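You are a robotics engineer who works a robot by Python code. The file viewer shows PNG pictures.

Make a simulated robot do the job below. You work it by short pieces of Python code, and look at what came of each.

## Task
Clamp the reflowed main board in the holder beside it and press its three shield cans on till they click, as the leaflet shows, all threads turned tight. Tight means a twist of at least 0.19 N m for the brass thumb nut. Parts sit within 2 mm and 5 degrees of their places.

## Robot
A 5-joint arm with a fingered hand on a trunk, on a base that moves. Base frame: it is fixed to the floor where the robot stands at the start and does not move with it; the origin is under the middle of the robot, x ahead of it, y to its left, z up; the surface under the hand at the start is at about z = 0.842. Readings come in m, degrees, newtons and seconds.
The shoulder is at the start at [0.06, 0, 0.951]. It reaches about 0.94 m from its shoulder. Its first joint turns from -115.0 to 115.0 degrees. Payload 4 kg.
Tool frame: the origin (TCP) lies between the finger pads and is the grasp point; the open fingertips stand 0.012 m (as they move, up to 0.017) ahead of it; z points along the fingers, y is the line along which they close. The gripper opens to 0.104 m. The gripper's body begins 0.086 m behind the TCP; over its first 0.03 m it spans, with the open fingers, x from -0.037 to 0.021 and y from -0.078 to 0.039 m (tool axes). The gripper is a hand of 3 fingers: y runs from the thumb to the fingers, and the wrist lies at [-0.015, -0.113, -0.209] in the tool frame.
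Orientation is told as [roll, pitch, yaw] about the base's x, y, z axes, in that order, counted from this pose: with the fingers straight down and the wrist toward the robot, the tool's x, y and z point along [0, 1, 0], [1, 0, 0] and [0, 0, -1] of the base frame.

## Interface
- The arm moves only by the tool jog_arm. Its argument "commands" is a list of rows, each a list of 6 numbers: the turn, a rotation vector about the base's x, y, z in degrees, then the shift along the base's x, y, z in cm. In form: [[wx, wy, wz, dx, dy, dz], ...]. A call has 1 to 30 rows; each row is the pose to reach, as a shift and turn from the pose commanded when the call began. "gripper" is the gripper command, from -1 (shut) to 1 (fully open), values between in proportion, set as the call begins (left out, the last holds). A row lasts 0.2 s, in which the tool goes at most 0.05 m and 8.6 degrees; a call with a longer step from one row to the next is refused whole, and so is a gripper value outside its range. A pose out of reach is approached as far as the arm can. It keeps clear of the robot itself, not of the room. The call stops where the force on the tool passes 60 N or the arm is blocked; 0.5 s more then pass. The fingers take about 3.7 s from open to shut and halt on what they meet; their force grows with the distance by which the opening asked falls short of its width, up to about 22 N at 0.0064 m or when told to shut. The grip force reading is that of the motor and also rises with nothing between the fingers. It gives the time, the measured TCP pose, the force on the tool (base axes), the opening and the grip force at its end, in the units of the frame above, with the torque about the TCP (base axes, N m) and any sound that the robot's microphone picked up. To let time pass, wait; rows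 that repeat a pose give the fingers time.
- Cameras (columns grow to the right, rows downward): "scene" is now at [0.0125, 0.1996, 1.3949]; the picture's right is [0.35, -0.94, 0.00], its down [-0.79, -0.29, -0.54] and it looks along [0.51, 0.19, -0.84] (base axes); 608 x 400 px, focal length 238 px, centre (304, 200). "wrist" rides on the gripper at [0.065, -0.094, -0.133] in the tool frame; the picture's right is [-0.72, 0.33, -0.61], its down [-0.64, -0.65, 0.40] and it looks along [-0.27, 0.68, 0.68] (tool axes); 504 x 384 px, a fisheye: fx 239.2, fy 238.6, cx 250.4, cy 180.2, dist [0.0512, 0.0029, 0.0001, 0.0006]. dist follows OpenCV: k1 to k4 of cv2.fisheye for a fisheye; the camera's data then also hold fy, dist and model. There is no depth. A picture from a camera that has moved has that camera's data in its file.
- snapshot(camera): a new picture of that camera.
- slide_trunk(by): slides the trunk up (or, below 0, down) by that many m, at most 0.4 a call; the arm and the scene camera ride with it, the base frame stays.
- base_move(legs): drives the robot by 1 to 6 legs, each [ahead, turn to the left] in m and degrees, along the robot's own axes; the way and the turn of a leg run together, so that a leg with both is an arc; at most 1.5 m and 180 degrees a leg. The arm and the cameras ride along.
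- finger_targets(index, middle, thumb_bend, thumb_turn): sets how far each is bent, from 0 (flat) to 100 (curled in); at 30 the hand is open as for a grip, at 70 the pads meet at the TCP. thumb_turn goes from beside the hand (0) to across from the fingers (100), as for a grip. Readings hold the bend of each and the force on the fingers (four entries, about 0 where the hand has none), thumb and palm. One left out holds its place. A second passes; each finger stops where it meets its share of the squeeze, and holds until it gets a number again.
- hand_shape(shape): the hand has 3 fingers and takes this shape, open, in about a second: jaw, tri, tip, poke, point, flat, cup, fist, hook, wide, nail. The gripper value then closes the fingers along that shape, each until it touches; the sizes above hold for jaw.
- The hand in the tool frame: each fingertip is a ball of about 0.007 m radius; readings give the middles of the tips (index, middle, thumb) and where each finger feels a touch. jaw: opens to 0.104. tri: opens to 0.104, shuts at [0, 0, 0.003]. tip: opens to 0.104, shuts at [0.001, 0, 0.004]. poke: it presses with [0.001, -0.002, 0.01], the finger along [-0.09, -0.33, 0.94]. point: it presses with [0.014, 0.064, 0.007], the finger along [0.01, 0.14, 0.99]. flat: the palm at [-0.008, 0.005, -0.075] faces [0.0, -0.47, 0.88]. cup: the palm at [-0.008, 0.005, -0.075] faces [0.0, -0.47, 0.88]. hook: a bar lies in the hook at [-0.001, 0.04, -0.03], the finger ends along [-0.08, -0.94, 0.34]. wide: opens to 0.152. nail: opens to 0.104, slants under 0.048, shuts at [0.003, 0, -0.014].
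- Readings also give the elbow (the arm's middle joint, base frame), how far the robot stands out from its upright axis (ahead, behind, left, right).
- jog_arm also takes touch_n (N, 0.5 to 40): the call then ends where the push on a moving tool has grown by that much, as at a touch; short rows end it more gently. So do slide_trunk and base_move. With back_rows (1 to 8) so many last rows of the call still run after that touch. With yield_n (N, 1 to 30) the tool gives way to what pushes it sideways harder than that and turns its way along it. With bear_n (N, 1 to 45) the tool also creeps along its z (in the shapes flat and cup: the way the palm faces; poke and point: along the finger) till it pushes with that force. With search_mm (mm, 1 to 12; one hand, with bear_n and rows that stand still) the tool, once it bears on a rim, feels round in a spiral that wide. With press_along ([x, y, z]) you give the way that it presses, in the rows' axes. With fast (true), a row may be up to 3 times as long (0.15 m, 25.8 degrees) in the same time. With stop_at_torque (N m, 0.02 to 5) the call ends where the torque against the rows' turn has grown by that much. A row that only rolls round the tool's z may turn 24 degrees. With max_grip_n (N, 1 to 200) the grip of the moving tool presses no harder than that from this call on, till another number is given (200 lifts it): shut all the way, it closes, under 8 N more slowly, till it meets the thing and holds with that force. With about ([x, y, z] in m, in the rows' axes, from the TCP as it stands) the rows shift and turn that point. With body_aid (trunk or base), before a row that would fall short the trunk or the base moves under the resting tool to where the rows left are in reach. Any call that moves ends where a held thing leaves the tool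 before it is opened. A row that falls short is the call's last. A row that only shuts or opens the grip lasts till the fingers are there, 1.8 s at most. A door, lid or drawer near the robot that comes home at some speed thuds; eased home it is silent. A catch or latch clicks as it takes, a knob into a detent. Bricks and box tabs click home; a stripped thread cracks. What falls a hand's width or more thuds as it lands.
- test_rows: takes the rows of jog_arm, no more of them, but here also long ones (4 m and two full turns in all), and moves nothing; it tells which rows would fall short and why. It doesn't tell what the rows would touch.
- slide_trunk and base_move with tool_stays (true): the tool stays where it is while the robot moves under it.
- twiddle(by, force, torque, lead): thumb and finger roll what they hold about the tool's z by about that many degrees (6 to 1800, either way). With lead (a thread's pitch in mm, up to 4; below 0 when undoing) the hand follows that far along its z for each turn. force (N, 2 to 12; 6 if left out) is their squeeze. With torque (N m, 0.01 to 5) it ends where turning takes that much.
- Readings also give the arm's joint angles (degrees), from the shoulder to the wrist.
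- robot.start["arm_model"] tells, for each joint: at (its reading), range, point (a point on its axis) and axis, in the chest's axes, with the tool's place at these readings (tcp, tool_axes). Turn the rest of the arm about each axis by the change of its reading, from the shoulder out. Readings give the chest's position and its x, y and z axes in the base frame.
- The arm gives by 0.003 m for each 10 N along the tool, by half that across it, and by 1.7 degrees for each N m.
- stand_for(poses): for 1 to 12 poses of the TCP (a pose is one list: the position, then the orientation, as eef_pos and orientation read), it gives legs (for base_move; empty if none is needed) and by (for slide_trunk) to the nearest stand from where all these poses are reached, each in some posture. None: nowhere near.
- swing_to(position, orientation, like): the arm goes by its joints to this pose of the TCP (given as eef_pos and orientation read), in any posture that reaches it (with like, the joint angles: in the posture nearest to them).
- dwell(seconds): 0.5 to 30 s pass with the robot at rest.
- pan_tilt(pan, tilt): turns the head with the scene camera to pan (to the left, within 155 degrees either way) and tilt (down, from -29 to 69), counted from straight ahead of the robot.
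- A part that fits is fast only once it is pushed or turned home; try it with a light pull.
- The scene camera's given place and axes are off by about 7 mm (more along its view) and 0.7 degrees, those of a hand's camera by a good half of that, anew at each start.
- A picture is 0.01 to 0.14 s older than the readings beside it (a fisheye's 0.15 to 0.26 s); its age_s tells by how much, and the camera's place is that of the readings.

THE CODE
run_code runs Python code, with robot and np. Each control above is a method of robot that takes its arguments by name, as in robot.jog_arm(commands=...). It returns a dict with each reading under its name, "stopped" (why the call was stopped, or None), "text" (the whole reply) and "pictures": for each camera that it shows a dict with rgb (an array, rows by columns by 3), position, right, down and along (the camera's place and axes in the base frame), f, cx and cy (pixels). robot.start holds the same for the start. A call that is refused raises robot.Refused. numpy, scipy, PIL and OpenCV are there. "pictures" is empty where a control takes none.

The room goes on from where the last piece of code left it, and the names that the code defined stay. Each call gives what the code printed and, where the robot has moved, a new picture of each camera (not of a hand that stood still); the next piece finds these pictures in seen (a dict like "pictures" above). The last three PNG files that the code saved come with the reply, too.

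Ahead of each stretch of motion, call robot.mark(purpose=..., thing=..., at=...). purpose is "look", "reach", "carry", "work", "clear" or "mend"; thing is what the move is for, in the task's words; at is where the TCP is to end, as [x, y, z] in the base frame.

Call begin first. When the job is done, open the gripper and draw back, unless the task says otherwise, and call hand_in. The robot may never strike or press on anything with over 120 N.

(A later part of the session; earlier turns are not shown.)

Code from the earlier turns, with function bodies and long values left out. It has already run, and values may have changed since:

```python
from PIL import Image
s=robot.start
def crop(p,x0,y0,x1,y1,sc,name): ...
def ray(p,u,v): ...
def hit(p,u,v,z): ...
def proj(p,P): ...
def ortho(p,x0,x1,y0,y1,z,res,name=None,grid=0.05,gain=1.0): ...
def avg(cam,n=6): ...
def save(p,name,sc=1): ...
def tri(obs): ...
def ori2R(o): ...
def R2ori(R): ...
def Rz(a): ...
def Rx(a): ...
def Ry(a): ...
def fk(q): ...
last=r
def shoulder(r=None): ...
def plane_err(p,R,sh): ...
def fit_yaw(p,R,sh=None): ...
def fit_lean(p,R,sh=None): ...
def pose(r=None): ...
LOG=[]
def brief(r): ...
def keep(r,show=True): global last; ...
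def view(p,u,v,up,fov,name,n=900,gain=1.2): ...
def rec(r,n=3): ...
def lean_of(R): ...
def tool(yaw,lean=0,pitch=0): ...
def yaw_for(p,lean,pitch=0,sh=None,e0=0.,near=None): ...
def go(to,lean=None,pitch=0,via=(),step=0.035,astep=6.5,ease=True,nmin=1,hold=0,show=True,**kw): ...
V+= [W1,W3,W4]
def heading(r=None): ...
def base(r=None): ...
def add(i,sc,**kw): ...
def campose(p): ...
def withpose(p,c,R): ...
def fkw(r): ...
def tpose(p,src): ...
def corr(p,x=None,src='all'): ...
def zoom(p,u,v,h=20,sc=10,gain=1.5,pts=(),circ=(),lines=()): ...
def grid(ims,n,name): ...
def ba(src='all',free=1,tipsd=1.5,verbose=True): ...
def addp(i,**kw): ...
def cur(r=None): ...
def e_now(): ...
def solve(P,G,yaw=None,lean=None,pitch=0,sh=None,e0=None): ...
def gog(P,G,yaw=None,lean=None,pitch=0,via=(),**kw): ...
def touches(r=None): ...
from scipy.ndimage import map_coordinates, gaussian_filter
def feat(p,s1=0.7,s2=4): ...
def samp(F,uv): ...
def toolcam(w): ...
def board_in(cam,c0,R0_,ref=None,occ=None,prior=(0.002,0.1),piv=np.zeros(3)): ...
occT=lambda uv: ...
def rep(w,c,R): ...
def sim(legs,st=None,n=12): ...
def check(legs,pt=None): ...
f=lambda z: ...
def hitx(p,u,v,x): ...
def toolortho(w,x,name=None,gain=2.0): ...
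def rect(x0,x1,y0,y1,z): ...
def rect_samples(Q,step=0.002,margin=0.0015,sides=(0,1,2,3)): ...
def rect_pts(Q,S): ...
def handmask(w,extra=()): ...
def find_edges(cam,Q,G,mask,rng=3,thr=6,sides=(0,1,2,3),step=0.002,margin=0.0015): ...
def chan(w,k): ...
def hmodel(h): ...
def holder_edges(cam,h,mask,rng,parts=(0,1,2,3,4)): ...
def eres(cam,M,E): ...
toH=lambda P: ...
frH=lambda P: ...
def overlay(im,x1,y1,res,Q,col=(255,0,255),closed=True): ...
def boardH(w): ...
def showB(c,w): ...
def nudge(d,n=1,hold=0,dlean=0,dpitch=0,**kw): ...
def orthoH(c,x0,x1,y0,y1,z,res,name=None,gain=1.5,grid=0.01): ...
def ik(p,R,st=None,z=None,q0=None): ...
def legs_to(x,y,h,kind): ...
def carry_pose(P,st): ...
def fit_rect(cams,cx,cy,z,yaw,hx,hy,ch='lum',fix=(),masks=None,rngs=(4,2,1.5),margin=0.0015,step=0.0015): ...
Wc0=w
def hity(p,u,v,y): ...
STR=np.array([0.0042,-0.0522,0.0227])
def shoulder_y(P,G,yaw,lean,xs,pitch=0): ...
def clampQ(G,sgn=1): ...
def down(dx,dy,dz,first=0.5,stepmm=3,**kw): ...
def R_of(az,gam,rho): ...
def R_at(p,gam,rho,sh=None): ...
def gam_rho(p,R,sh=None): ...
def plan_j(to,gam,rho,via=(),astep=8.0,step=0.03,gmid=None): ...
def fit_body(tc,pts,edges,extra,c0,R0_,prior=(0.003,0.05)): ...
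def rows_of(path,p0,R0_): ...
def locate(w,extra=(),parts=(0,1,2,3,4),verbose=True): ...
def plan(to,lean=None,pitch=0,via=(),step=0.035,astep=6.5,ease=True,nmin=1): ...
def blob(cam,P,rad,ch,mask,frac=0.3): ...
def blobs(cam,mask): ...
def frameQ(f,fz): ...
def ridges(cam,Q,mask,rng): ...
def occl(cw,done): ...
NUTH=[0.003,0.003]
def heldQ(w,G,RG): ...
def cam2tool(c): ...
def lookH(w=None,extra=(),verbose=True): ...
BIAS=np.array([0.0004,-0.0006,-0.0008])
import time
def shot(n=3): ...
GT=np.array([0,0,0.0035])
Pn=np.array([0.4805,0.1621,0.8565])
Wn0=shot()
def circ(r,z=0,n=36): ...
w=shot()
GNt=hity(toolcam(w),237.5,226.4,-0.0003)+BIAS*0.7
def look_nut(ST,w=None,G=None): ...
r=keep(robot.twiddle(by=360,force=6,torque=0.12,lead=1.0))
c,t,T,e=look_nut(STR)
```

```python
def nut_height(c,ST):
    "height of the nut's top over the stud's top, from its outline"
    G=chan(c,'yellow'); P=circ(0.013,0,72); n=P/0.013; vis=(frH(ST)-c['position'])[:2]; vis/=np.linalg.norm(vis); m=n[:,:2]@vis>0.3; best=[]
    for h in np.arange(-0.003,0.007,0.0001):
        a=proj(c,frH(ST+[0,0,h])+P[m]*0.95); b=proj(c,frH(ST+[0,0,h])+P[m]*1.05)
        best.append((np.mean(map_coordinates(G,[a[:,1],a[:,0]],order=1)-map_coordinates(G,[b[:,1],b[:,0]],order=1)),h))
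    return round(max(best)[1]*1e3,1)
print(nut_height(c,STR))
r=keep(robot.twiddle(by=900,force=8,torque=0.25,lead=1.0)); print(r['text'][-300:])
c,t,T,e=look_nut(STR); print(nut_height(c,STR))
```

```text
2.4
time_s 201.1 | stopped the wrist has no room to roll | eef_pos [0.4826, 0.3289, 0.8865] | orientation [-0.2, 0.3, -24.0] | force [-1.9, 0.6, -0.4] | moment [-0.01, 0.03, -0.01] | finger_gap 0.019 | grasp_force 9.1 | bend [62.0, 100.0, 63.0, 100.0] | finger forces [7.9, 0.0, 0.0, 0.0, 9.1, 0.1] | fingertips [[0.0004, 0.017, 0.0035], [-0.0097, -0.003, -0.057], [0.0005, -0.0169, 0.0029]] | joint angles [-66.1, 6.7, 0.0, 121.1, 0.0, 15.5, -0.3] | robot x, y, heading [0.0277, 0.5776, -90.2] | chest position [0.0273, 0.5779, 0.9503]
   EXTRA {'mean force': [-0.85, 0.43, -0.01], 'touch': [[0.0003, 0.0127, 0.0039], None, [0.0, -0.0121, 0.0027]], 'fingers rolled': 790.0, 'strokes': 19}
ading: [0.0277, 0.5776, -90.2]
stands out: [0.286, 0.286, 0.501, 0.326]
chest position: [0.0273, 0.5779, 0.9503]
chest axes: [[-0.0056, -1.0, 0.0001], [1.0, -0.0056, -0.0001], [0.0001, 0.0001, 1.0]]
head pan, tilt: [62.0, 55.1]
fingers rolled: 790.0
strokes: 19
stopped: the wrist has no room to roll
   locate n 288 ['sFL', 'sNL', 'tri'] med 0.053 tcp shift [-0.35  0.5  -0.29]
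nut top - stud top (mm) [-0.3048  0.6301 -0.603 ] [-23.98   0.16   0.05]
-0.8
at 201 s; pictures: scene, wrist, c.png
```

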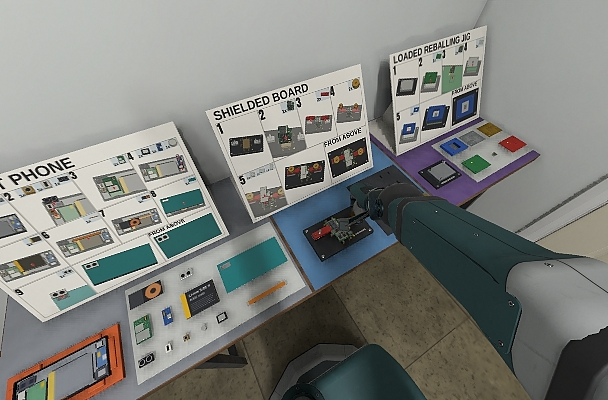

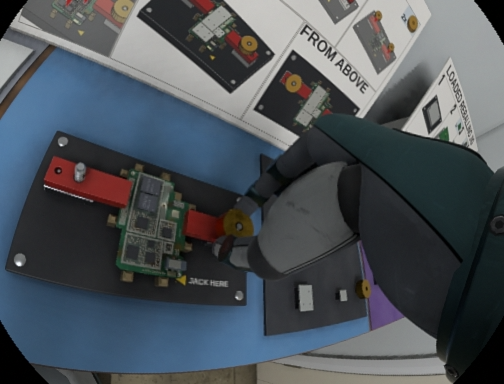

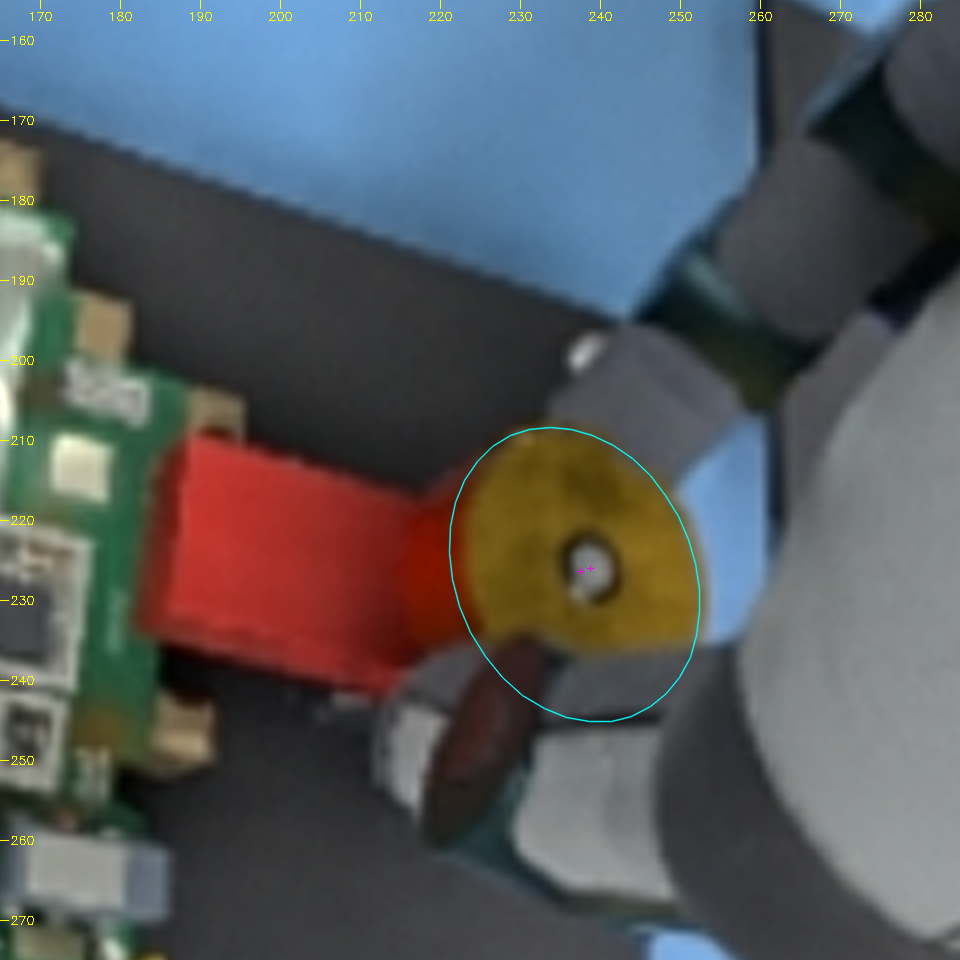

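```python
def moment(n=3):
    rs=[last]+[robot.dwell(seconds=0.5) for _ in range(n)]; keep(rs[-1],False)
    return np.mean([q['moment'] for q in rs],0),np.mean([q.get('mean force',q['force']) for q in rs],0),[q['moment'][2] for q in rs]
def twist(dl,G=GT,**kw):
    p,R=cur(); y,pi,l=lean_of(R); P=p+R@G; e0=plane_err(p,R,shoulder()); n=max(1,int(np.ceil(abs(dl)/1.5))); path=[]
    for a in np.linspace(0,dl,n+1)[1:]:
        t,yy,_=solve(P,G,lean=l+a,pitch=pi,e0=e0); path.append((t,tool(yy,l+a,pi)))
    rows=[[float(v) for v in q] for q in rows_of(path,p,R)]
    return keep(robot.jog_arm(commands=rows,**kw),False)
r=keep(robot.jog_arm(commands=[[0]*6]*2,gripper=-1,max_grip_n=200)); print(moment())
for k in range(3):
    r=twist(3.0,stop_at_torque=0.25); st=r['stopped']; M,F,z=moment(); print(st,last['orientation'],M,F,z,last['finger forces'],last['touch'],last['fingertips'])
    if M[2]>0.2 or st: break
c,t,T,e=look_nut(STR)
```

```text
time_s 201.7 | stopped None | eef_pos [0.4827, 0.3289, 0.8863] | orientation [-0.2, 0.3, -24.0] | force [-1.6, 1.6, 0.5] | moment [0.02, 0.04, 0.03] | finger_gap 0.0184 | grasp_force 22.2 | bend [63.0, 100.0, 64.0, 100.0] | finger forces [19.6, 0.0, 0.0, 0.1, 21.2, 0.0] | fingertips [[0.0009, 0.0163, 0.0039], [-0.0089, -0.0015, -0.0584], [0.0005, -0.0169, 0.0029]] | joint angles [-66.1, 6.7, 0.0, 121.1, 0.0, 15.5, -0.3] | robot x, y, heading [0.0277, 0.5776, -90.2] | chest position [0.0273, 0.5779, 0.9503]
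   EXTRA {'mean force': [-1.01, 0.52, 0.33], 'touch': [[0.0, 0.0126, 0.0043], None, [0.0002, -0.0122, 0.0028]], "joints allow a turn about the tool's z of": [0.0, 0.0]}
(array([0.0175, 0.0075, 0.04  ]), array([-1.69  ,  1.2975,  0.1975]), [0.03, 0.06, 0.05, 0.02])
None [2.8, 0.1, -28.3] [-0.015  -0.0075  0.0875] [-1.385   0.5275 -0.0475] [0.09, 0.09, 0.06, 0.11] [21.2, 0.0, 0.1, 0.0, 22.8, 0.0] [[-0.0005, 0.0133, 0.004], None, [0.0, -0.0117, 0.0031]] [[0.0014, 0.0161, 0.0047], [-0.0089, -0.0015, -0.0584], [-0.0011, -0.0157, 0.0034]]
None [5.9, 0.0, -32.6] [-0.0025 -0.03    0.055 ] [-1.4775  1.5725  0.2675] [0.11, 0.05, 0.03, 0.03] [19.6, 0.0, 0.0, 0.0, 20.6, 0.0] [[0.0008, 0.0122, 0.0039], None, [0.002, -0.0115, 0.0028]] [[0.0019, 0.0157, 0.0042], [-0.0084, -0.0023, -0.0592], [0.0025, -0.0164, 0.0026]]
None [9.0, -0.1, -36.9] [ 0.005  -0.0075  0.085 ] [1.445  5.055  0.1025] [0.07, 0.08, 0.08, 0.11] [19.9, 0.0, 0.0, 0.1, 20.8, 0.1] [[0.0002, 0.0124, 0.0043], None, [0.0004, -0.0109, 0.0035]] [[0.0019, 0.0157, 0.0042], [-0.0084, -0.0023, -0.0592], [0.0025, -0.0166, 0.0023]]
   locate n 277 ['sFL', 'sNL'] med 0.053 tcp shift [-0.3  0.4 -0.5]
nut top - stud top (mm) [ 0.1766  1.118  -1.2717] [-36.9   -0.19   9.21]
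at 210 s; pictures: scene, wrist, c.png
```

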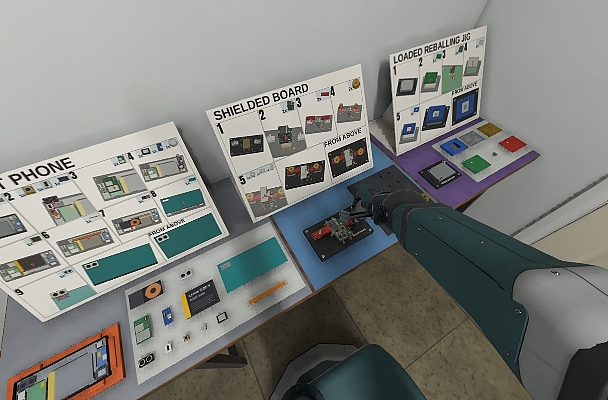

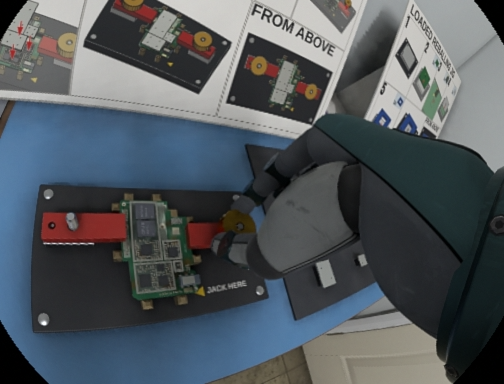

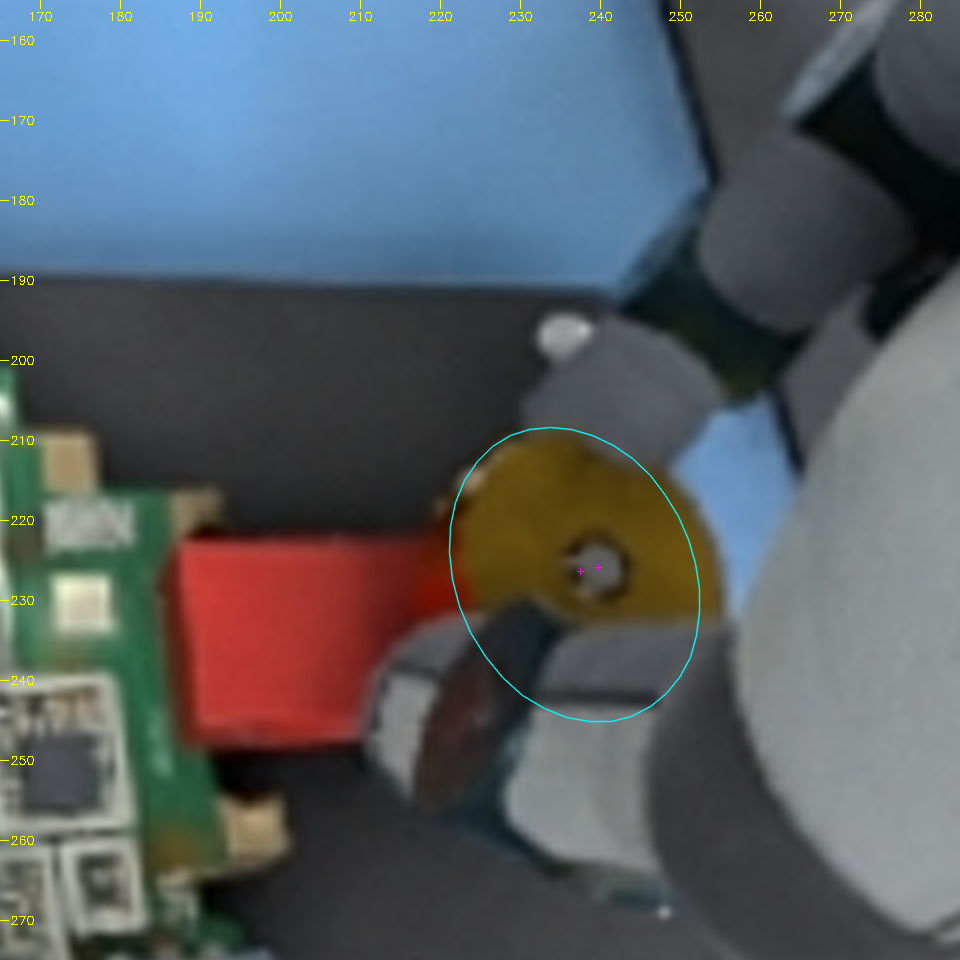

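```python
GP=np.array([0.0003,-0.0003,0.0035])+BIAS*0.5
def regrip(ST,lean):
    keep(robot.jog_arm(commands=[[0]*6],gripper=-0.42),False)
    gog(frH(ST+[0,0,-0.005]),GP,lean=lean,astep=8,hold=1,show=False)
    c,t,T=lookH(); e=(toH(t+T@GP)-ST-[0,0,-0.005])*1e3; print('   pinch centre off',e)
    if np.abs(e).max()>0.8:
        nudge(-e,hold=1,show=False); c,t,T=lookH(); e=(toH(t+T@GP)-ST-[0,0,-0.005])*1e3; print('   pinch centre off',e)
    keep(robot.jog_arm(commands=[[0]*6]*2,gripper=-1,max_grip_n=200))
def stroke(steps,goal=0.23):
    for dl in steps:
        r=twist(dl,stop_at_torque=0.3); st=r['stopped']; M,F,z=moment(2 if r['moment'][2]>0.13 else 0)
        print(st,last['orientation'],M,F,z,last['finger forces'],last['touch'],last['fingertips'][::2])
        if M[2]>goal or st: return True
regrip(STR,-24); stroke([8,8,6,6,4])
c,t,T,e=look_nut(STR); print(nut_height(c,STR))
```

```text
G at [0.4795 0.3272 0.8832] yaw,pitch,lean [  6.74  -0.09 -24.18]
   locate n 261 ['sNL', 'sNR', 'tri'] med 0.054 tcp shift [-0.13 -0.31  0.12]
   pinch centre off [-1.7532 -2.0645  0.9938]
   locate n 254 ['sNL', 'sNR', 'tri'] med 0.057 tcp shift [-2.71 -1.77  0.57]
   pinch centre off [-1.5296 -1.2861  0.0943]
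time_s 216.3 | stopped None | eef_pos [0.482, 0.3307, 0.8856] | orientation [-24.2, -0.1, 7.2] | force [-0.6, -0.8, 0.2] | moment [-0.03, -0.02, 0.02] | finger_gap 0.0182 | grasp_force 22.5 | bend [64.0, 98.0, 62.0, 100.0] | finger forces [20.4, 0.0, 0.0, 0.0, 20.7, 0.1] | fingertips [[-0.0007, 0.0151, 0.004], [-0.0089, -0.0021, -0.0538], [0.0001, -0.0176, 0.0025]] | joint angles [-69.0, 4.8, 0.0, 126.1, 0.0, 5.8, -36.7] | robot x, y, heading [0.0277, 0.5776, -90.2] | chest position [0.0274, 0.5777, 0.9503]
   EXTRA {'mean force': [-0.24, -0.21, 0.08], 'touch': [[0.0004, 0.0113, 0.0037], None, [0.0005, -0.0127, 0.0032]], "joints allow a turn about the tool's z of": [0.0, 0.0]}
None [-16.3, -0.2, -1.7] [ 0.0033 -0.05    0.1667] [ 0.0567 -0.9033 -0.3867] [0.17, 0.17, 0.16] [21.7, 0.0, 0.0, 0.1, 22.0, 0.1] [[-0.0005, 0.0109, 0.0042], None, [-0.001, -0.0131, 0.002]] [[0.0013, 0.0151, 0.0041], [-0.0023, -0.0183, 0.0034]]
None [-8.1, 0.2, -12.4] [ 0.0067 -0.0567  0.1933] [ 2.8567  3.96   -0.4333] [0.19, 0.2, 0.19] [22.5, 0.0, 0.0, 0.0, 18.4, 0.0] [[-0.0001, 0.0117, 0.0047], None, [0.0011, -0.0122, 0.0029]] [[0.0013, 0.0151, 0.0041], [0.0018, -0.0167, 0.0014]]
None [-2.1, 0.0, -20.9] [-0.0033 -0.0433  0.2133] [ 6.0033  9.09   -0.13  ] [0.22, 0.24, 0.18] [21.5, 0.0, 0.0, 0.1, 16.5, 0.0] [[0.0004, 0.0107, 0.0042], None, [0.0043, -0.0091, 0.0019]] [[0.0028, 0.0135, 0.0034], [0.0059, -0.0139, 0.0022]]
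None [3.8, 0.1, -29.6] [ 0.0267 -0.06    0.1567] [10.51   14.2833 -0.11  ] [0.14, 0.18, 0.15] [24.9, 0.0, 0.1, 0.0, 17.5, 0.1] [[-0.0002, 0.0108, 0.0048], None, [0.0013, -0.0098, 0.002]] [[0.0028, 0.0135, 0.0034], [0.0029, -0.0138, 0.0021]]
None [7.8, 0.1, -35.1] [ 0.01 -0.04  0.13] [15.5 17.4 -0.5] [0.13] [24.2, 0.0, 0.0, 0.0, 15.9, 0.0] [[0.0, 0.0098, 0.0034], None, [0.0014, -0.0092, 0.0004]] [[0.0011, 0.0123, 0.0028], [0.0051, -0.013, 0.0022]]
   locate n 276 ['sFL', 'sNL'] med 0.051 tcp shift [-0.77  0.43  0.48]
nut top - stud top (mm) [ 3.2052  4.6581 -1.1764] [-34.41  -0.18   7.6 ]
-1.1
at 227 s; pictures: scene, wrist, c.png
```

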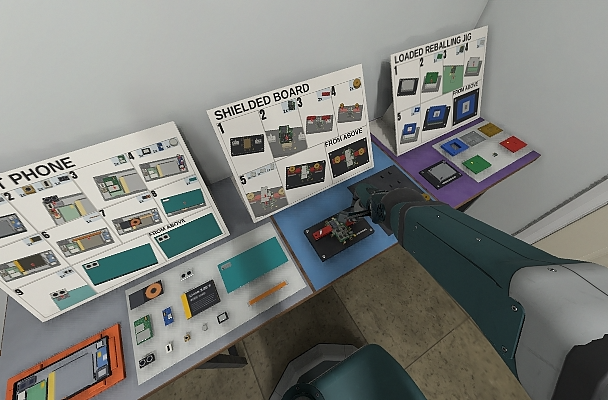

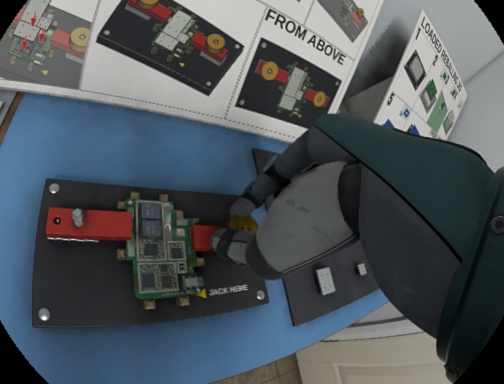

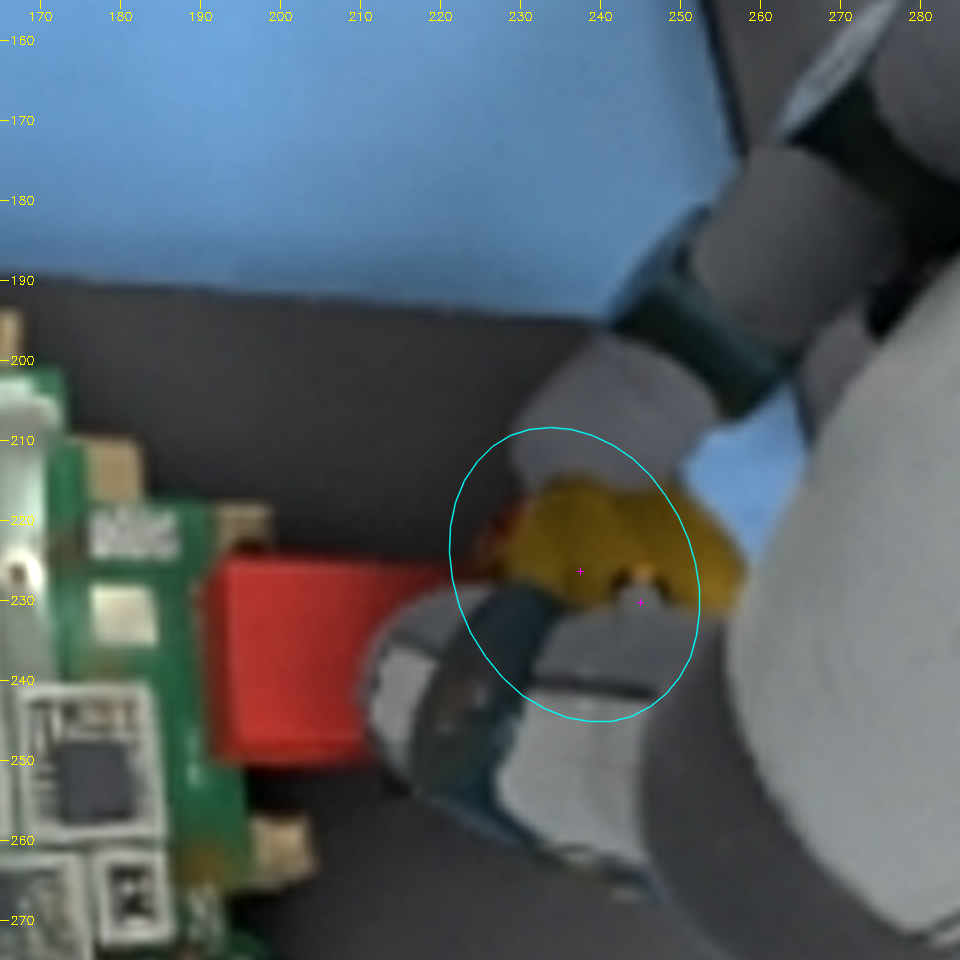

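```python
keep(robot.jog_arm(commands=[[0]*6],gripper=-0.4),False)
GJ3=np.array([-0.0022,-0.0010,0.0035])+BIAS*0.5
gog(frH(STR+[0,0,0.010]),GJ3,lean=-9,astep=8,via=[cur()[0]+[0,0,0.008]],show=False)
keep(robot.hand_shape(shape='tri'))
def regrip3(ST,lean,nmin=9):
    gog(frH(ST+[0,0,-0.0045]),GJ3,lean=lean,nmin=nmin,hold=1,gripper=-0.35,show=False)
    c,t,T=lookH(); e=(toH(t+T@GJ3)-ST-[0,0,-0.0045])*1e3; print('   grip centre off',e,last['fingertips'])
    if np.abs(e).max()>1.0:
        nudge(-e*1.2,hold=1,show=False); c,t,T=lookH(); e=(toH(t+T@GJ3)-ST-[0,0,-0.0045])*1e3; print('   grip centre off',e)
    keep(robot.jog_arm(commands=[[0]*6]*2,gripper=-1,max_grip_n=200))
def stroke(steps,goal=0.25):
    for dl in steps:
        r=twist(dl,GJ3,stop_at_torque=0.32); st=r['stopped']; M,F,z=moment(2 if r['moment'][2]>0.19 else 0)
        p,R=cur(); Ma=M[2]+np.cross(-R@GJ3,F)[2]
        print(st,last['orientation'],'axis torque %.3f'%Ma,F,z,last['finger forces'],last['fingertips']); touches()
        if Ma>goal or st or np.hypot(*F[:2])>14: return True
regrip3(STR,-9); stroke([6,3,3,3])
c,t,T,e=look_nut(STR); print(nut_height(c,STR))
```

```text
G at [0.4754 0.3226 0.8982] yaw,pitch,lean [-11.47  -0.33  -9.49]
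time_s 232.8 | stopped None | eef_pos [0.4775, 0.3251, 0.9004] | orientation [-9.5, -0.2, -11.5] | force [0.8, -0.3, -0.2] | moment [-0.04, 0.0, -0.01] | finger_gap 0.0994 | grasp_force 0.0 | bend [30.0, 34.0, 30.0, 98.0] | finger forces [0.1, 0.0, 0.1, 0.0, 0.0, 0.1] | fingertips [[0.0072, 0.0594, 0.0015], [-0.0093, 0.0534, 0.0052], [-0.0005, -0.058, 0.0022]] | joint angles [-66.6, 4.8, 0.0, 121.1, 0.0, 15.8, -15.4] | robot x, y, heading [0.0277, 0.5776, -90.2] | chest position [0.0257, 0.5775, 0.9515]
   G at [0.4818 0.3294 0.8832] yaw,pitch,lean [-11.14   0.19  -8.89]
   locate n 275 ['sFL', 'sNL', 'tri'] med 0.051 tcp shift [-0.48 -0.27  0.07]
   grip centre off [0.2742 0.0816 0.4891] [[0.0078, 0.0244, 0.0038], [-0.0088, 0.0234, 0.0043], [-0.0006, -0.0244, 0.0031]]
time_s 236.5 | stopped None | eef_pos [0.4848, 0.332, 0.8856] | orientation [-8.8, 0.3, -11.1] | force [0.2, 1.1, 0.0] | moment [0.01, -0.02, 0.04] | finger_gap 0.0168 | grasp_force 15.4 | bend [68.0, 64.0, 62.0, 100.0] | finger forces [5.3, 7.0, 0.0, 0.0, 12.2, 0.1] | fingertips [[0.0095, 0.0111, 0.0044], [-0.0088, 0.0145, 0.0042], [0.0, -0.0187, 0.003]] | joint angles [-67.5, 6.7, 0.0, 121.3, 0.0, 14.3, -14.7] | robot x, y, heading [0.0277, 0.5776, -90.2] | chest position [0.0258, 0.5776, 0.9515]
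   EXTRA {'mean force': [0.35, 0.12, 0.29], 'touch': [[0.0054, 0.0081, 0.0044], [-0.0087, 0.0108, 0.0047], [-0.0009, -0.0134, 0.003]], "joints allow a turn about the tool's z of": [0.0, 0.0]}
None [-3.0, -0.1, -19.5] axis torque 0.072 [-0.6  0.6  0.3] [0.07] [7.9, 13.0, 0.0, 0.0, 19.7, 0.1] [[0.0089, 0.01, 0.0033], [-0.0079, 0.0146, 0.0039], [-0.002, -0.0176, 0.0031]]
   touch world [0.4917 0.3352 0.8806] rel. to tip (world axes, mm) [-3.8491 -1.5805 -1.3553]
   touch world [0.4902 0.3216 0.8828] rel. to tip (world axes, mm) [-4.092   2.224   0.5649]
   touch world [0.4705 0.3336 0.8825] rel. to tip (world axes, mm) [ 4.5429 -2.1496 -0.1761]
None [-0.2, 0.0, -23.8] axis torque 0.179 [-1.3  3.6 -0.7] [0.17] [10.8, 11.6, 0.1, 0.0, 20.8, 0.0] [[0.0102, 0.0088, 0.0028], [-0.0079, 0.0146, 0.0039], [-0.0016, -0.0176, 0.002]]
   touch world [0.4922 0.334  0.8817] rel. to tip (world axes, mm) [-3.4625 -3.3946 -0.8877]
   touch world [0.4906 0.3204 0.8816] rel. to tip (world axes, mm) [-3.0014  1.8685 -0.0005]
   touch world [0.4714 0.336  0.8841] rel. to tip (world axes, mm) [ 4.6756 -1.293   0.597 ]
None [2.9, -0.1, -28.0] axis torque 0.199 [3.5 6.2 0.2] [0.19] [9.7, 13.5, 0.0, 0.1, 17.3, 0.0] [[0.0102, 0.0088, 0.0028], [-0.0079, 0.0146, 0.0039], [0.0049, -0.015, 0.0023]]
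   touch world [0.4926 0.3341 0.884 ] rel. to tip (world axes, mm) [-4.119  -3.0432  0.3635]
   touch world [0.49   0.3212 0.882 ] rel. to tip (world axes, mm) [-3.3365  2.6696  0.3328]
   touch world [0.4756 0.3407 0.8838] rel. to tip (world axes, mm) [ 2.3823 -2.9698 -0.0696]
None [5.8, -0.1, -32.2] axis torque 0.161 [2.8 6.4 0.9] [0.15] [8.5, 14.4, 0.1, 0.1, 18.9, 0.0] [[0.0093, 0.0094, 0.0029], [-0.0072, 0.015, 0.0031], [0.0036, -0.0161, 0.0031]]
   touch world [0.4921 0.3336 0.8833] rel. to tip (world axes, mm) [-4.9269 -1.0711 -0.8653]
   touch world [0.4901 0.3213 0.8828] rel. to tip (world axes, mm) [-2.9977  3.4984  0.43  ]
   touch world [0.4752 0.3402 0.8833] rel. to tip (world axes, mm) [ 2.6902 -3.2345 -0.0228]
   locate n 275 ['sFL', 'sNL'] med 0.052 tcp shift [ 0.67  0.39 -1.19]
nut top - stud top (mm) [ 2.7151  2.7656 -1.233 ] [-30.93  -0.3    5.17]
-1.0
at 240 s; pictures: scene, wrist, c.png
```

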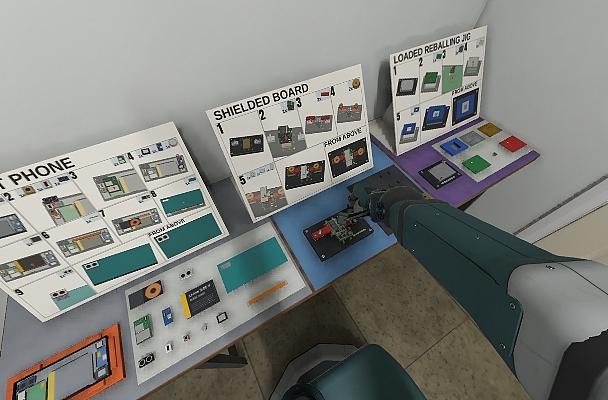

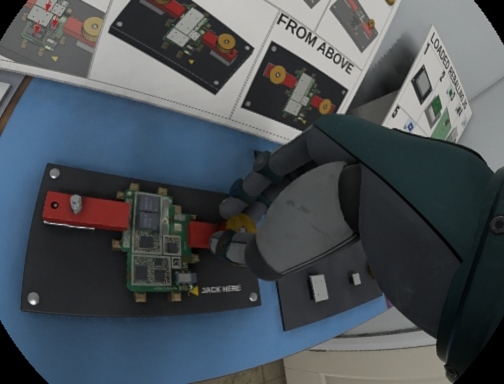

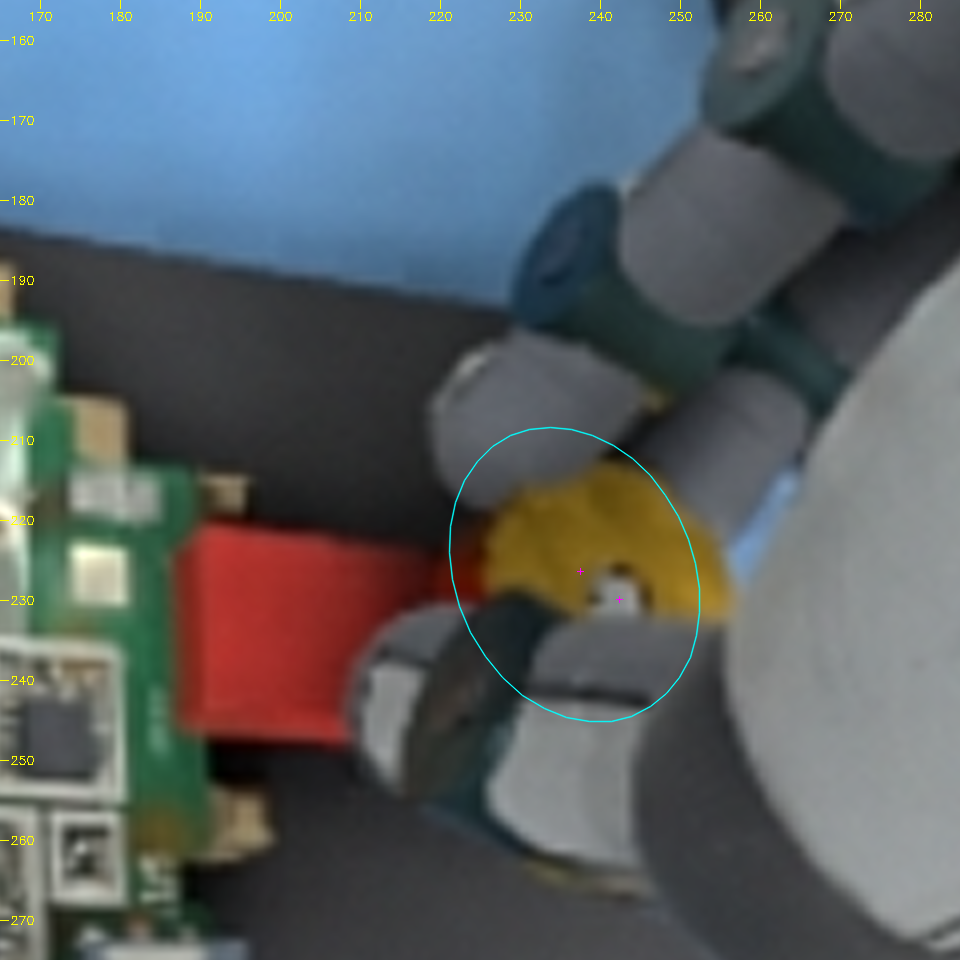

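```python
allk=set().union(*[set(q) for q in LOG]); print([k for k in allk if k not in s])
for q in LOG:
    if q['time_s']>201: print(q['time_s'],q['orientation'],q['moment'],q['force'],q['grasp_force'],q['bend'],q['fingertips'][::2],q['chest position'])
c=corr(Wc0); print(hit(c,160,266,0.861))
grid([ortho(c,0.462,0.498,0.144,0.180,0.861,0.00006,gain=2,grid=0),ortho(corr(V[35]),0.462,0.498,0.144,0.180,0.861,0.00006,gain=2,grid=0)],2,'a.png')
```

```text
['stopped in row 10', 'stopped in row 9', 'fingers rolled', 'cut short', 'touch', 'mean force', 'strokes', "joints allow a turn about the tool's z of"]
201.1 [-0.2, 0.3, -24.0] [-0.01, 0.03, -0.01] [-1.9, 0.6, -0.4] 9.1 [62.0, 100.0, 63.0, 100.0] [[0.0004, 0.017, 0.0035], [0.0005, -0.0169, 0.0029]] [0.0273, 0.5779, 0.9503]
201.7 [-0.2, 0.3, -24.0] [0.02, 0.04, 0.03] [-1.6, 1.6, 0.5] 22.2 [63.0, 100.0, 64.0, 100.0] [[0.0009, 0.0163, 0.0039], [0.0005, -0.0169, 0.0029]] [0.0273, 0.5779, 0.9503]
203.2 [-0.2, 0.3, -24.0] [0.02, -0.01, 0.02] [-2.0, 1.5, -0.5] 21.8 [63.0, 100.0, 63.0, 100.0] [[0.0009, 0.0163, 0.0039], [0.0001, -0.016, 0.0028]] [0.0272, 0.5779, 0.9503]
203.9 [2.8, 0.1, -28.3] [-0.03, -0.02, 0.09] [-1.1, -0.1, -0.9] 21.9 [63.0, 100.0, 63.0, 100.0] [[0.0014, 0.0161, 0.0047], [-0.0011, -0.0157, 0.0034]] [0.0272, 0.5778, 0.9503]
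205.4 [2.8, 0.1, -28.3] [-0.01, -0.02, 0.11] [-2.4, -0.7, 0.6] 22.2 [63.0, 100.0, 63.0, 100.0] [[0.0014, 0.0161, 0.0047], [-0.0011, -0.0157, 0.0034]] [0.0272, 0.5778, 0.9503]
206.0 [5.9, 0.0, -32.6] [0.02, -0.02, 0.11] [-3.2, -0.2, 0.9] 22.2 [63.0, 100.0, 63.0, 100.0] [[0.0014, 0.0161, 0.0047], [-0.0029, -0.0175, 0.0035]] [0.0272, 0.5778, 0.9503]
207.5 [5.9, 0.0, -32.6] [0.0, -0.03, 0.03] [0.4, 3.7, -0.1] 21.7 [63.0, 100.0, 64.0, 100.0] [[0.0019, 0.0157, 0.0042], [0.0025, -0.0164, 0.0026]] [0.0274, 0.5781, 0.9503]
208.3 [9.0, -0.1, -36.9] [-0.03, 0.01, 0.07] [1.4, 4.6, 0.2] 22.0 [63.0, 100.0, 64.0, 100.0] [[0.0019, 0.0157, 0.0042], [0.0025, -0.0166, 0.0023]] [0.0274, 0.5783, 0.9503]
209.8 [9.0, -0.1, -36.9] [0.0, -0.02, 0.11] [2.3, 5.2, 0.3] 22.0 [63.0, 100.0, 64.0, 100.0] [[0.0019, 0.0157, 0.0042], [0.0025, -0.0166, 0.0023]] [0.0274, 0.5783, 0.9503]
211.9 [9.1, -0.1, -36.9] [0.02, 0.0, 0.02] [0.6, 0.3, -0.2] 0.0 [58.0, 94.0, 58.0, 100.0] [[0.0008, 0.0216, 0.003], [0.0004, -0.0234, 0.0031]] [0.0273, 0.5778, 0.9503]
214.2 [-24.2, 0.0, 6.7] [0.0, 0.01, 0.04] [-0.5, 0.1, 0.6] 0.0 [58.0, 93.0, 58.0, 100.0] [[0.0008, 0.0216, 0.003], [-0.0001, -0.023, 0.0026]] [0.0274, 0.5778, 0.9503]
214.6 [-24.2, 0.0, 7.2] [0.01, 0.0, -0.01] [0.6, -0.7, -0.8] 0.1 [58.0, 93.0, 58.0, 100.0] [[0.0008, 0.0216, 0.003], [-0.0001, -0.023, 0.0026]] [0.0275, 0.5779, 0.9503]
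216.3 [-24.2, -0.1, 7.2] [-0.03, -0.02, 0.02] [-0.6, -0.8, 0.2] 22.5 [64.0, 98.0, 62.0, 100.0] [[-0.0007, 0.0151, 0.004], [0.0001, -0.0176, 0.0025]] [0.0274, 0.5777, 0.9503]
218.6 [-16.3, -0.2, -1.7] [0.01, -0.09, 0.17] [0.0, -0.3, -0.4] 22.0 [64.0, 100.0, 62.0, 100.0] [[-0.0007, 0.0151, 0.004], [-0.0023, -0.0183, 0.0034]] [0.0275, 0.5778, 0.9503]
219.6 [-16.3, -0.2, -1.7] [0.01, -0.04, 0.16] [0.5, -2.0, 0.1] 22.3 [64.0, 100.0, 62.0, 100.0] [[0.0013, 0.0151, 0.0041], [-0.0023, -0.0183, 0.0034]] [0.0274, 0.5776, 0.9503]
221.1 [-8.1, 0.2, -12.4] [0.03, -0.04, 0.19] [2.2, 3.9, -0.4] 21.6 [64.0, 100.0, 62.0, 100.0] [[0.0013, 0.0151, 0.0041], [0.0018, -0.0167, 0.0014]] [0.0277, 0.5781, 0.9502]
222.1 [-8.1, 0.2, -12.4] [-0.01, -0.06, 0.19] [2.4, 4.4, -0.8] 21.8 [64.0, 100.0, 62.0, 100.0] [[0.0013, 0.0151, 0.0041], [0.0018, -0.0167, 0.0014]] [0.0277, 0.5781, 0.9503]
223.2 [-2.2, 0.1, -20.8] [-0.02, -0.05, 0.22] [5.7, 7.9, -0.3] 22.1 [64.0, 100.0, 63.0, 100.0] [[0.0021, 0.0148, 0.0043], [-0.0011, -0.0163, 0.0033]] [0.0276, 0.5794, 0.9521]
224.2 [-2.1, 0.0, -20.9] [0.02, -0.02, 0.18] [5.9, 11.1, -0.1] 22.3 [65.0, 100.0, 63.0, 98.0] [[0.0028, 0.0135, 0.0034], [0.0059, -0.0139, 0.0022]] [0.0278, 0.5796, 0.952]
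225.5 [3.8, 0.2, -29.6] [-0.02, -0.05, 0.14] [10.3, 14.3, 0.1] 22.1 [65.0, 100.0, 63.0, 100.0] [[0.0028, 0.0135, 0.0034], [0.0029, -0.0138, 0.0021]] [0.028, 0.5799, 0.9521]
226.5 [3.8, 0.1, -29.6] [0.06, -0.07, 0.15] [11.5, 14.2, -0.4] 21.5 [65.0, 100.0, 63.0, 100.0] [[0.0028, 0.0135, 0.0034], [0.0029, -0.0138, 0.0021]] [0.0281, 0.5799, 0.9521]
227.4 [7.8, 0.1, -35.1] [0.01, -0.04, 0.13] [15.5, 17.4, -0.5] 21.9 [66.0, 100.0, 64.0, 99.0] [[0.0011, 0.0123, 0.0028], [0.0051, -0.013, 0.0022]] [0.0283, 0.579, 0.9498]
227.4 [7.8, 0.1, -35.1] [0.01, -0.04, 0.13] [15.5, 17.4, -0.5] 21.9 [66.0, 100.0, 64.0, 99.0] [[0.0011, 0.0123, 0.0028], [0.0051, -0.013, 0.0022]] [0.0283, 0.579, 0.9498]
230.5 [8.2, 0.4, -35.3] [0.02, -0.02, -0.01] [0.3, 0.7, -0.5] 0.1 [54.0, 93.0, 56.0, 100.0] [[-0.0001, 0.0258, 0.0053], [0.0004, -0.024, 0.0029]] [0.0258, 0.5775, 0.9515]
231.9 [-9.5, -0.2, -11.5] [0.0, -0.03, 0.04] [0.6, -0.8, -0.3] 0.0 [54.0, 93.0, 56.0, 100.0] [[-0.0001, 0.0258, 0.0053], [0.0004, -0.024, 0.0029]] [0.0257, 0.5775, 0.9515]
232.8 [-9.5, -0.2, -11.5] [-0.04, 0.0, -0.01] [0.8, -0.3, -0.2] 0.0 [30.0, 34.0, 30.0, 98.0] [[0.0072, 0.0594, 0.0015], [-0.0005, -0.058, 0.0022]] [0.0257, 0.5775, 0.9515]
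234.9 [-8.8, 0.3, -11.1] [0.0, 0.0, 0.0] [0.4, 0.4, -0.8] 0.1 [57.0, 57.0, 58.0, 100.0] [[0.0078, 0.0244, 0.0038], [-0.0006, -0.0244, 0.0031]] [0.0259, 0.5775, 0.9515]
236.5 [-8.8, 0.3, -11.1] [0.01, -0.02, 0.04] [0.2, 1.1, 0.0] 15.4 [68.0, 64.0, 62.0, 100.0] [[0.0095, 0.0111, 0.0044], [0.0, -0.0187, 0.003]] [0.0258, 0.5776, 0.9515]
237.7 [-3.0, -0.1, -19.5] [0.0, -0.02, 0.07] [-0.6, 0.6, 0.3] 22.2 [69.0, 64.0, 62.0, 100.0] [[0.0089, 0.01, 0.0033], [-0.002, -0.0176, 0.0031]] [0.0257, 0.5776, 0.9515]
237.7 [-3.0, -0.1, -19.5] [0.0, -0.02, 0.07] [-0.6, 0.6, 0.3] 22.2 [69.0, 64.0, 62.0, 100.0] [[0.0089, 0.01, 0.0033], [-0.002, -0.0176, 0.0031]] [0.0257, 0.5776, 0.9515]
238.9 [-0.2, 0.0, -23.8] [-0.07, 0.03, 0.17] [-1.3, 3.6, -0.7] 21.6 [69.0, 64.0, 62.0, 100.0] [[0.0102, 0.0088, 0.0028], [-0.0016, -0.0176, 0.002]] [0.0258, 0.5779, 0.9514]
238.9 [-0.2, 0.0, -23.8] [-0.07, 0.03, 0.17] [-1.3, 3.6, -0.7] 21.6 [69.0, 64.0, 62.0, 100.0] [[0.0102, 0.0088, 0.0028], [-0.0016, -0.0176, 0.002]] [0.0258, 0.5779, 0.9514]
239.7 [2.9, -0.1, -28.0] [-0.01, -0.02, 0.19] [3.5, 6.2, 0.2] 21.7 [70.0, 64.0, 63.0, 99.0] [[0.0102, 0.0088, 0.0028], [0.0049, -0.015, 0.0023]] [0.0262, 0.578, 0.9515]
239.7 [2.9, -0.1, -28.0] [-0.01, -0.02, 0.19] [3.5, 6.2, 0.2] 21.7 [70.0, 64.0, 63.0, 99.0] [[0.0102, 0.0088, 0.0028], [0.0049, -0.015, 0.0023]] [0.0262, 0.578, 0.9515]
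240.4 [5.8, -0.1, -32.2] [-0.04, -0.02, 0.15] [2.8, 6.4, 0.9] 21.9 [70.0, 64.0, 63.0, 100.0] [[0.0093, 0.0094, 0.0029], [0.0036, -0.0161, 0.0031]] [0.0261, 0.578, 0.9515]
240.4 [5.8, -0.1, -32.2] [-0.04, -0.02, 0.15] [2.8, 6.4, 0.9] 21.9 [70.0, 64.0, 63.0, 100.0] [[0.0093, 0.0094, 0.0029], [0.0036, -0.0161, 0.0031]] [0.0261, 0.578, 0.9515]
[0.4803 0.1622 0.861 ]
at 240 s; pictures: a.png
```

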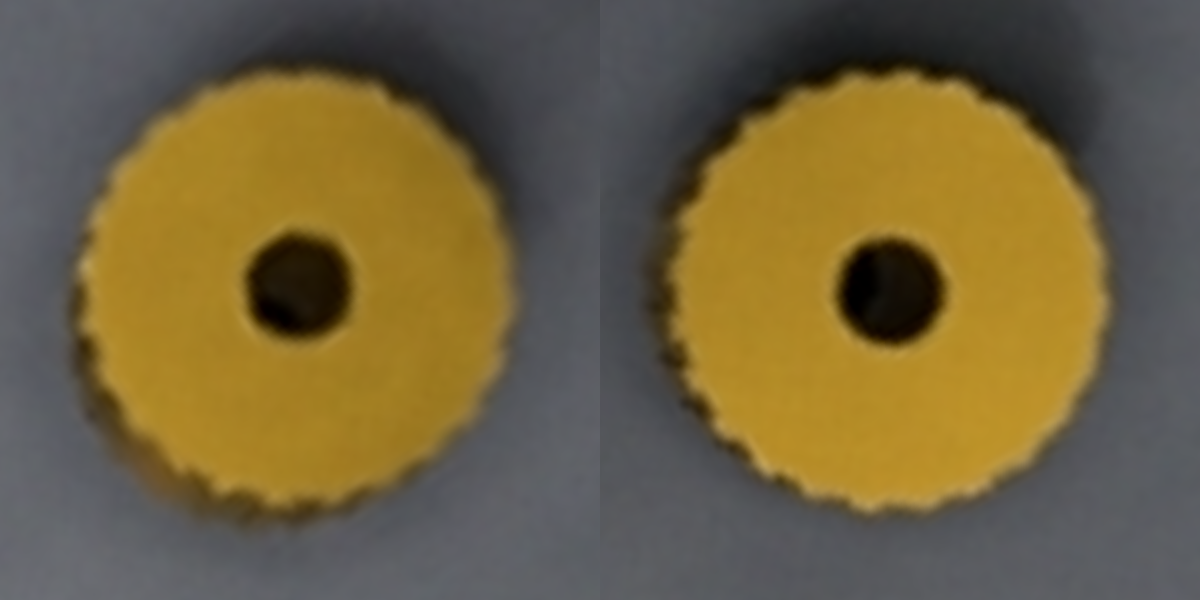

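```python
r=keep(robot.jog_arm(commands=[[0]*6]*4,gripper=-1,max_grip_n=8))
for k in range(3):
    r=keep(robot.jog_arm(commands=[[0,0,0,0,0,0.2]]*3),False); print(r['eef_pos'],r['mean force'],r['finger forces'],r['fingertips'],r.get('touch'))
    if r['mean force'][2]<-12: break
```

```text
time_s 241.7 | stopped None | eef_pos [0.4853, 0.3309, 0.8867] | orientation [5.9, -0.1, -32.3] | force [3.7, 6.5, -0.2] | moment [0.04, -0.04, 0.01] | finger_gap 0.0172 | grasp_force 8.1 | bend [68.0, 64.0, 62.0, 100.0] | finger forces [2.3, 5.2, 0.0, 0.0, 8.1, 0.1] | fingertips [[0.0094, 0.0097, 0.0024], [-0.0086, 0.0156, 0.0032], [0.0017, -0.0175, 0.0032]] | joint angles [-65.7, 6.5, 0.0, 122.0, 0.0, 14.0, 9.6] | robot x, y, heading [0.0277, 0.5776, -90.2] | chest position [0.028, 0.5786, 0.9503]
   EXTRA {'mean force': [3.82, 7.14, 0.04], 'touch': [[0.0049, 0.0073, 0.0029], [-0.0076, 0.01, 0.0036], [0.0001, -0.0113, 0.0033]], "joints allow a turn about the tool's z of": [0.0, 0.0]}
[0.4851, 0.3321, 0.886] [3.32, 6.19, -2.54] [1.5, 4.6, 0.0, 0.0, 7.1, 0.0] [[0.0086, 0.011, 0.0033], [-0.0089, 0.0156, 0.0024], [0.001, -0.019, 0.0028]] [[0.0053, 0.0075, 0.0031], [-0.0059, 0.0109, 0.0047], [-0.0002, -0.0132, 0.0031]]
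[0.4856, 0.3308, 0.8875] [3.78, 6.24, -4.44] [1.4, 4.3, 0.0, 0.0, 7.1, 0.1] [[0.0086, 0.011, 0.0033], [-0.0089, 0.0147, 0.0044], [0.001, -0.019, 0.0028]] [[0.0042, 0.0069, 0.0036], [-0.0073, 0.0098, 0.0037], [-0.0012, -0.0137, 0.0039]]
[0.4843, 0.3311, 0.8889] [4.09, 4.85, -6.37] [1.9, 5.0, 0.0, 0.0, 6.6, 0.0] [[0.0083, 0.0118, 0.003], [-0.0089, 0.0147, 0.0044], [-0.0004, -0.0172, 0.0032]] [[0.0054, 0.0082, 0.0027], [-0.0067, 0.0104, 0.0038], [-0.0011, -0.0132, 0.0026]]
at 244 s; pictures: scene, wrist
```

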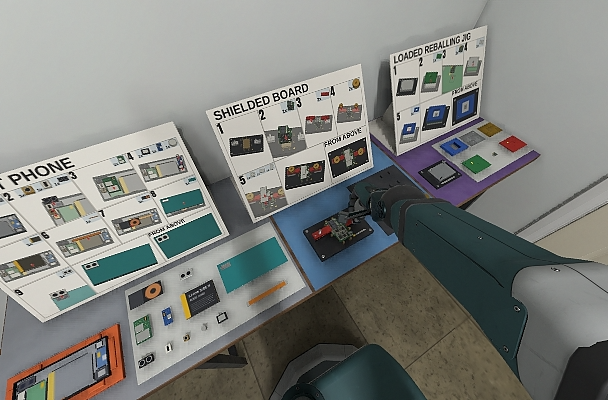

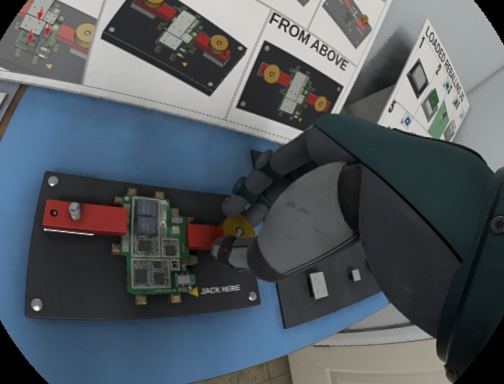

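```python
for q in LOG[-4:]:
    R=pose(q)[1]; print('F tool',R.T@q['mean force'],'M tool',R.T@q['moment'])
def knurl(c,C,rad=0.0126):
    a=np.radians(np.arange(0,360,1.0)); out=[]
    for rr in np.arange(0.010,0.015,0.0001):
        uv=proj(c,C+np.c_[rr*np.cos(a),rr*np.sin(a),0*a]); out.append(np.stack([map_coordinates(np.asarray(c['rgb'],float)[...,k],[uv[:,1],uv[:,0]],order=3) for k in range(3)],-1))
    return np.array(out)
K=knurl(corr(V[35]),np.array([0.4806,0.1627,0.861])); sig=K[22:32,:,0].mean(0); F=np.abs(np.fft.rfft(sig-sig.mean())); print('knurl count',15+F[15:60].argmax(),F[20:42].round(0))
ims=[K]
for w in V:
    if w['r']['time_s']>156:
        c,t,T=lookH(w,[proj(toolcam(w),GNt+np.vstack([circ(.016),circ(.016,.014)]))],False); h=0.0024 if w['r']['time_s']<160 else -0.001
        ims.append(knurl(c,frH(STR+[0,0,h]))); print(w['r']['time_s'])
Image.fromarray(np.clip(np.vstack(ims)*2,0,255).astype(np.uint8)).resize((1440,150*len(ims)),Image.BICUBIC).save('a.png')
```

```text
F tool [ 8.0378 -0.5863  0.7894] M tool [-0.0114  0.0552 -0.0111]
F tool [ 6.7072 -0.518   3.2457] M tool [-0.0559 -0.0124  0.0043]
F tool [ 6.799  -0.1597  5.166 ] M tool [-0.0057  0.072   0.0397]
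F tool [5.5984 0.8545 6.9825] M tool [-0.0207  0.0468  0.028 ]
knurl count 24 [  72.   22.  102.  109. 1251.  401.  159.  145.   37.  146.   41.   20.    5.   25.   34.   45.   49.   55.   40.   40.   68.   19.]
156.5
201.1
209.8
214.2
214.6
227.4
234.9
240.4
at 244 s; pictures: a.png
```

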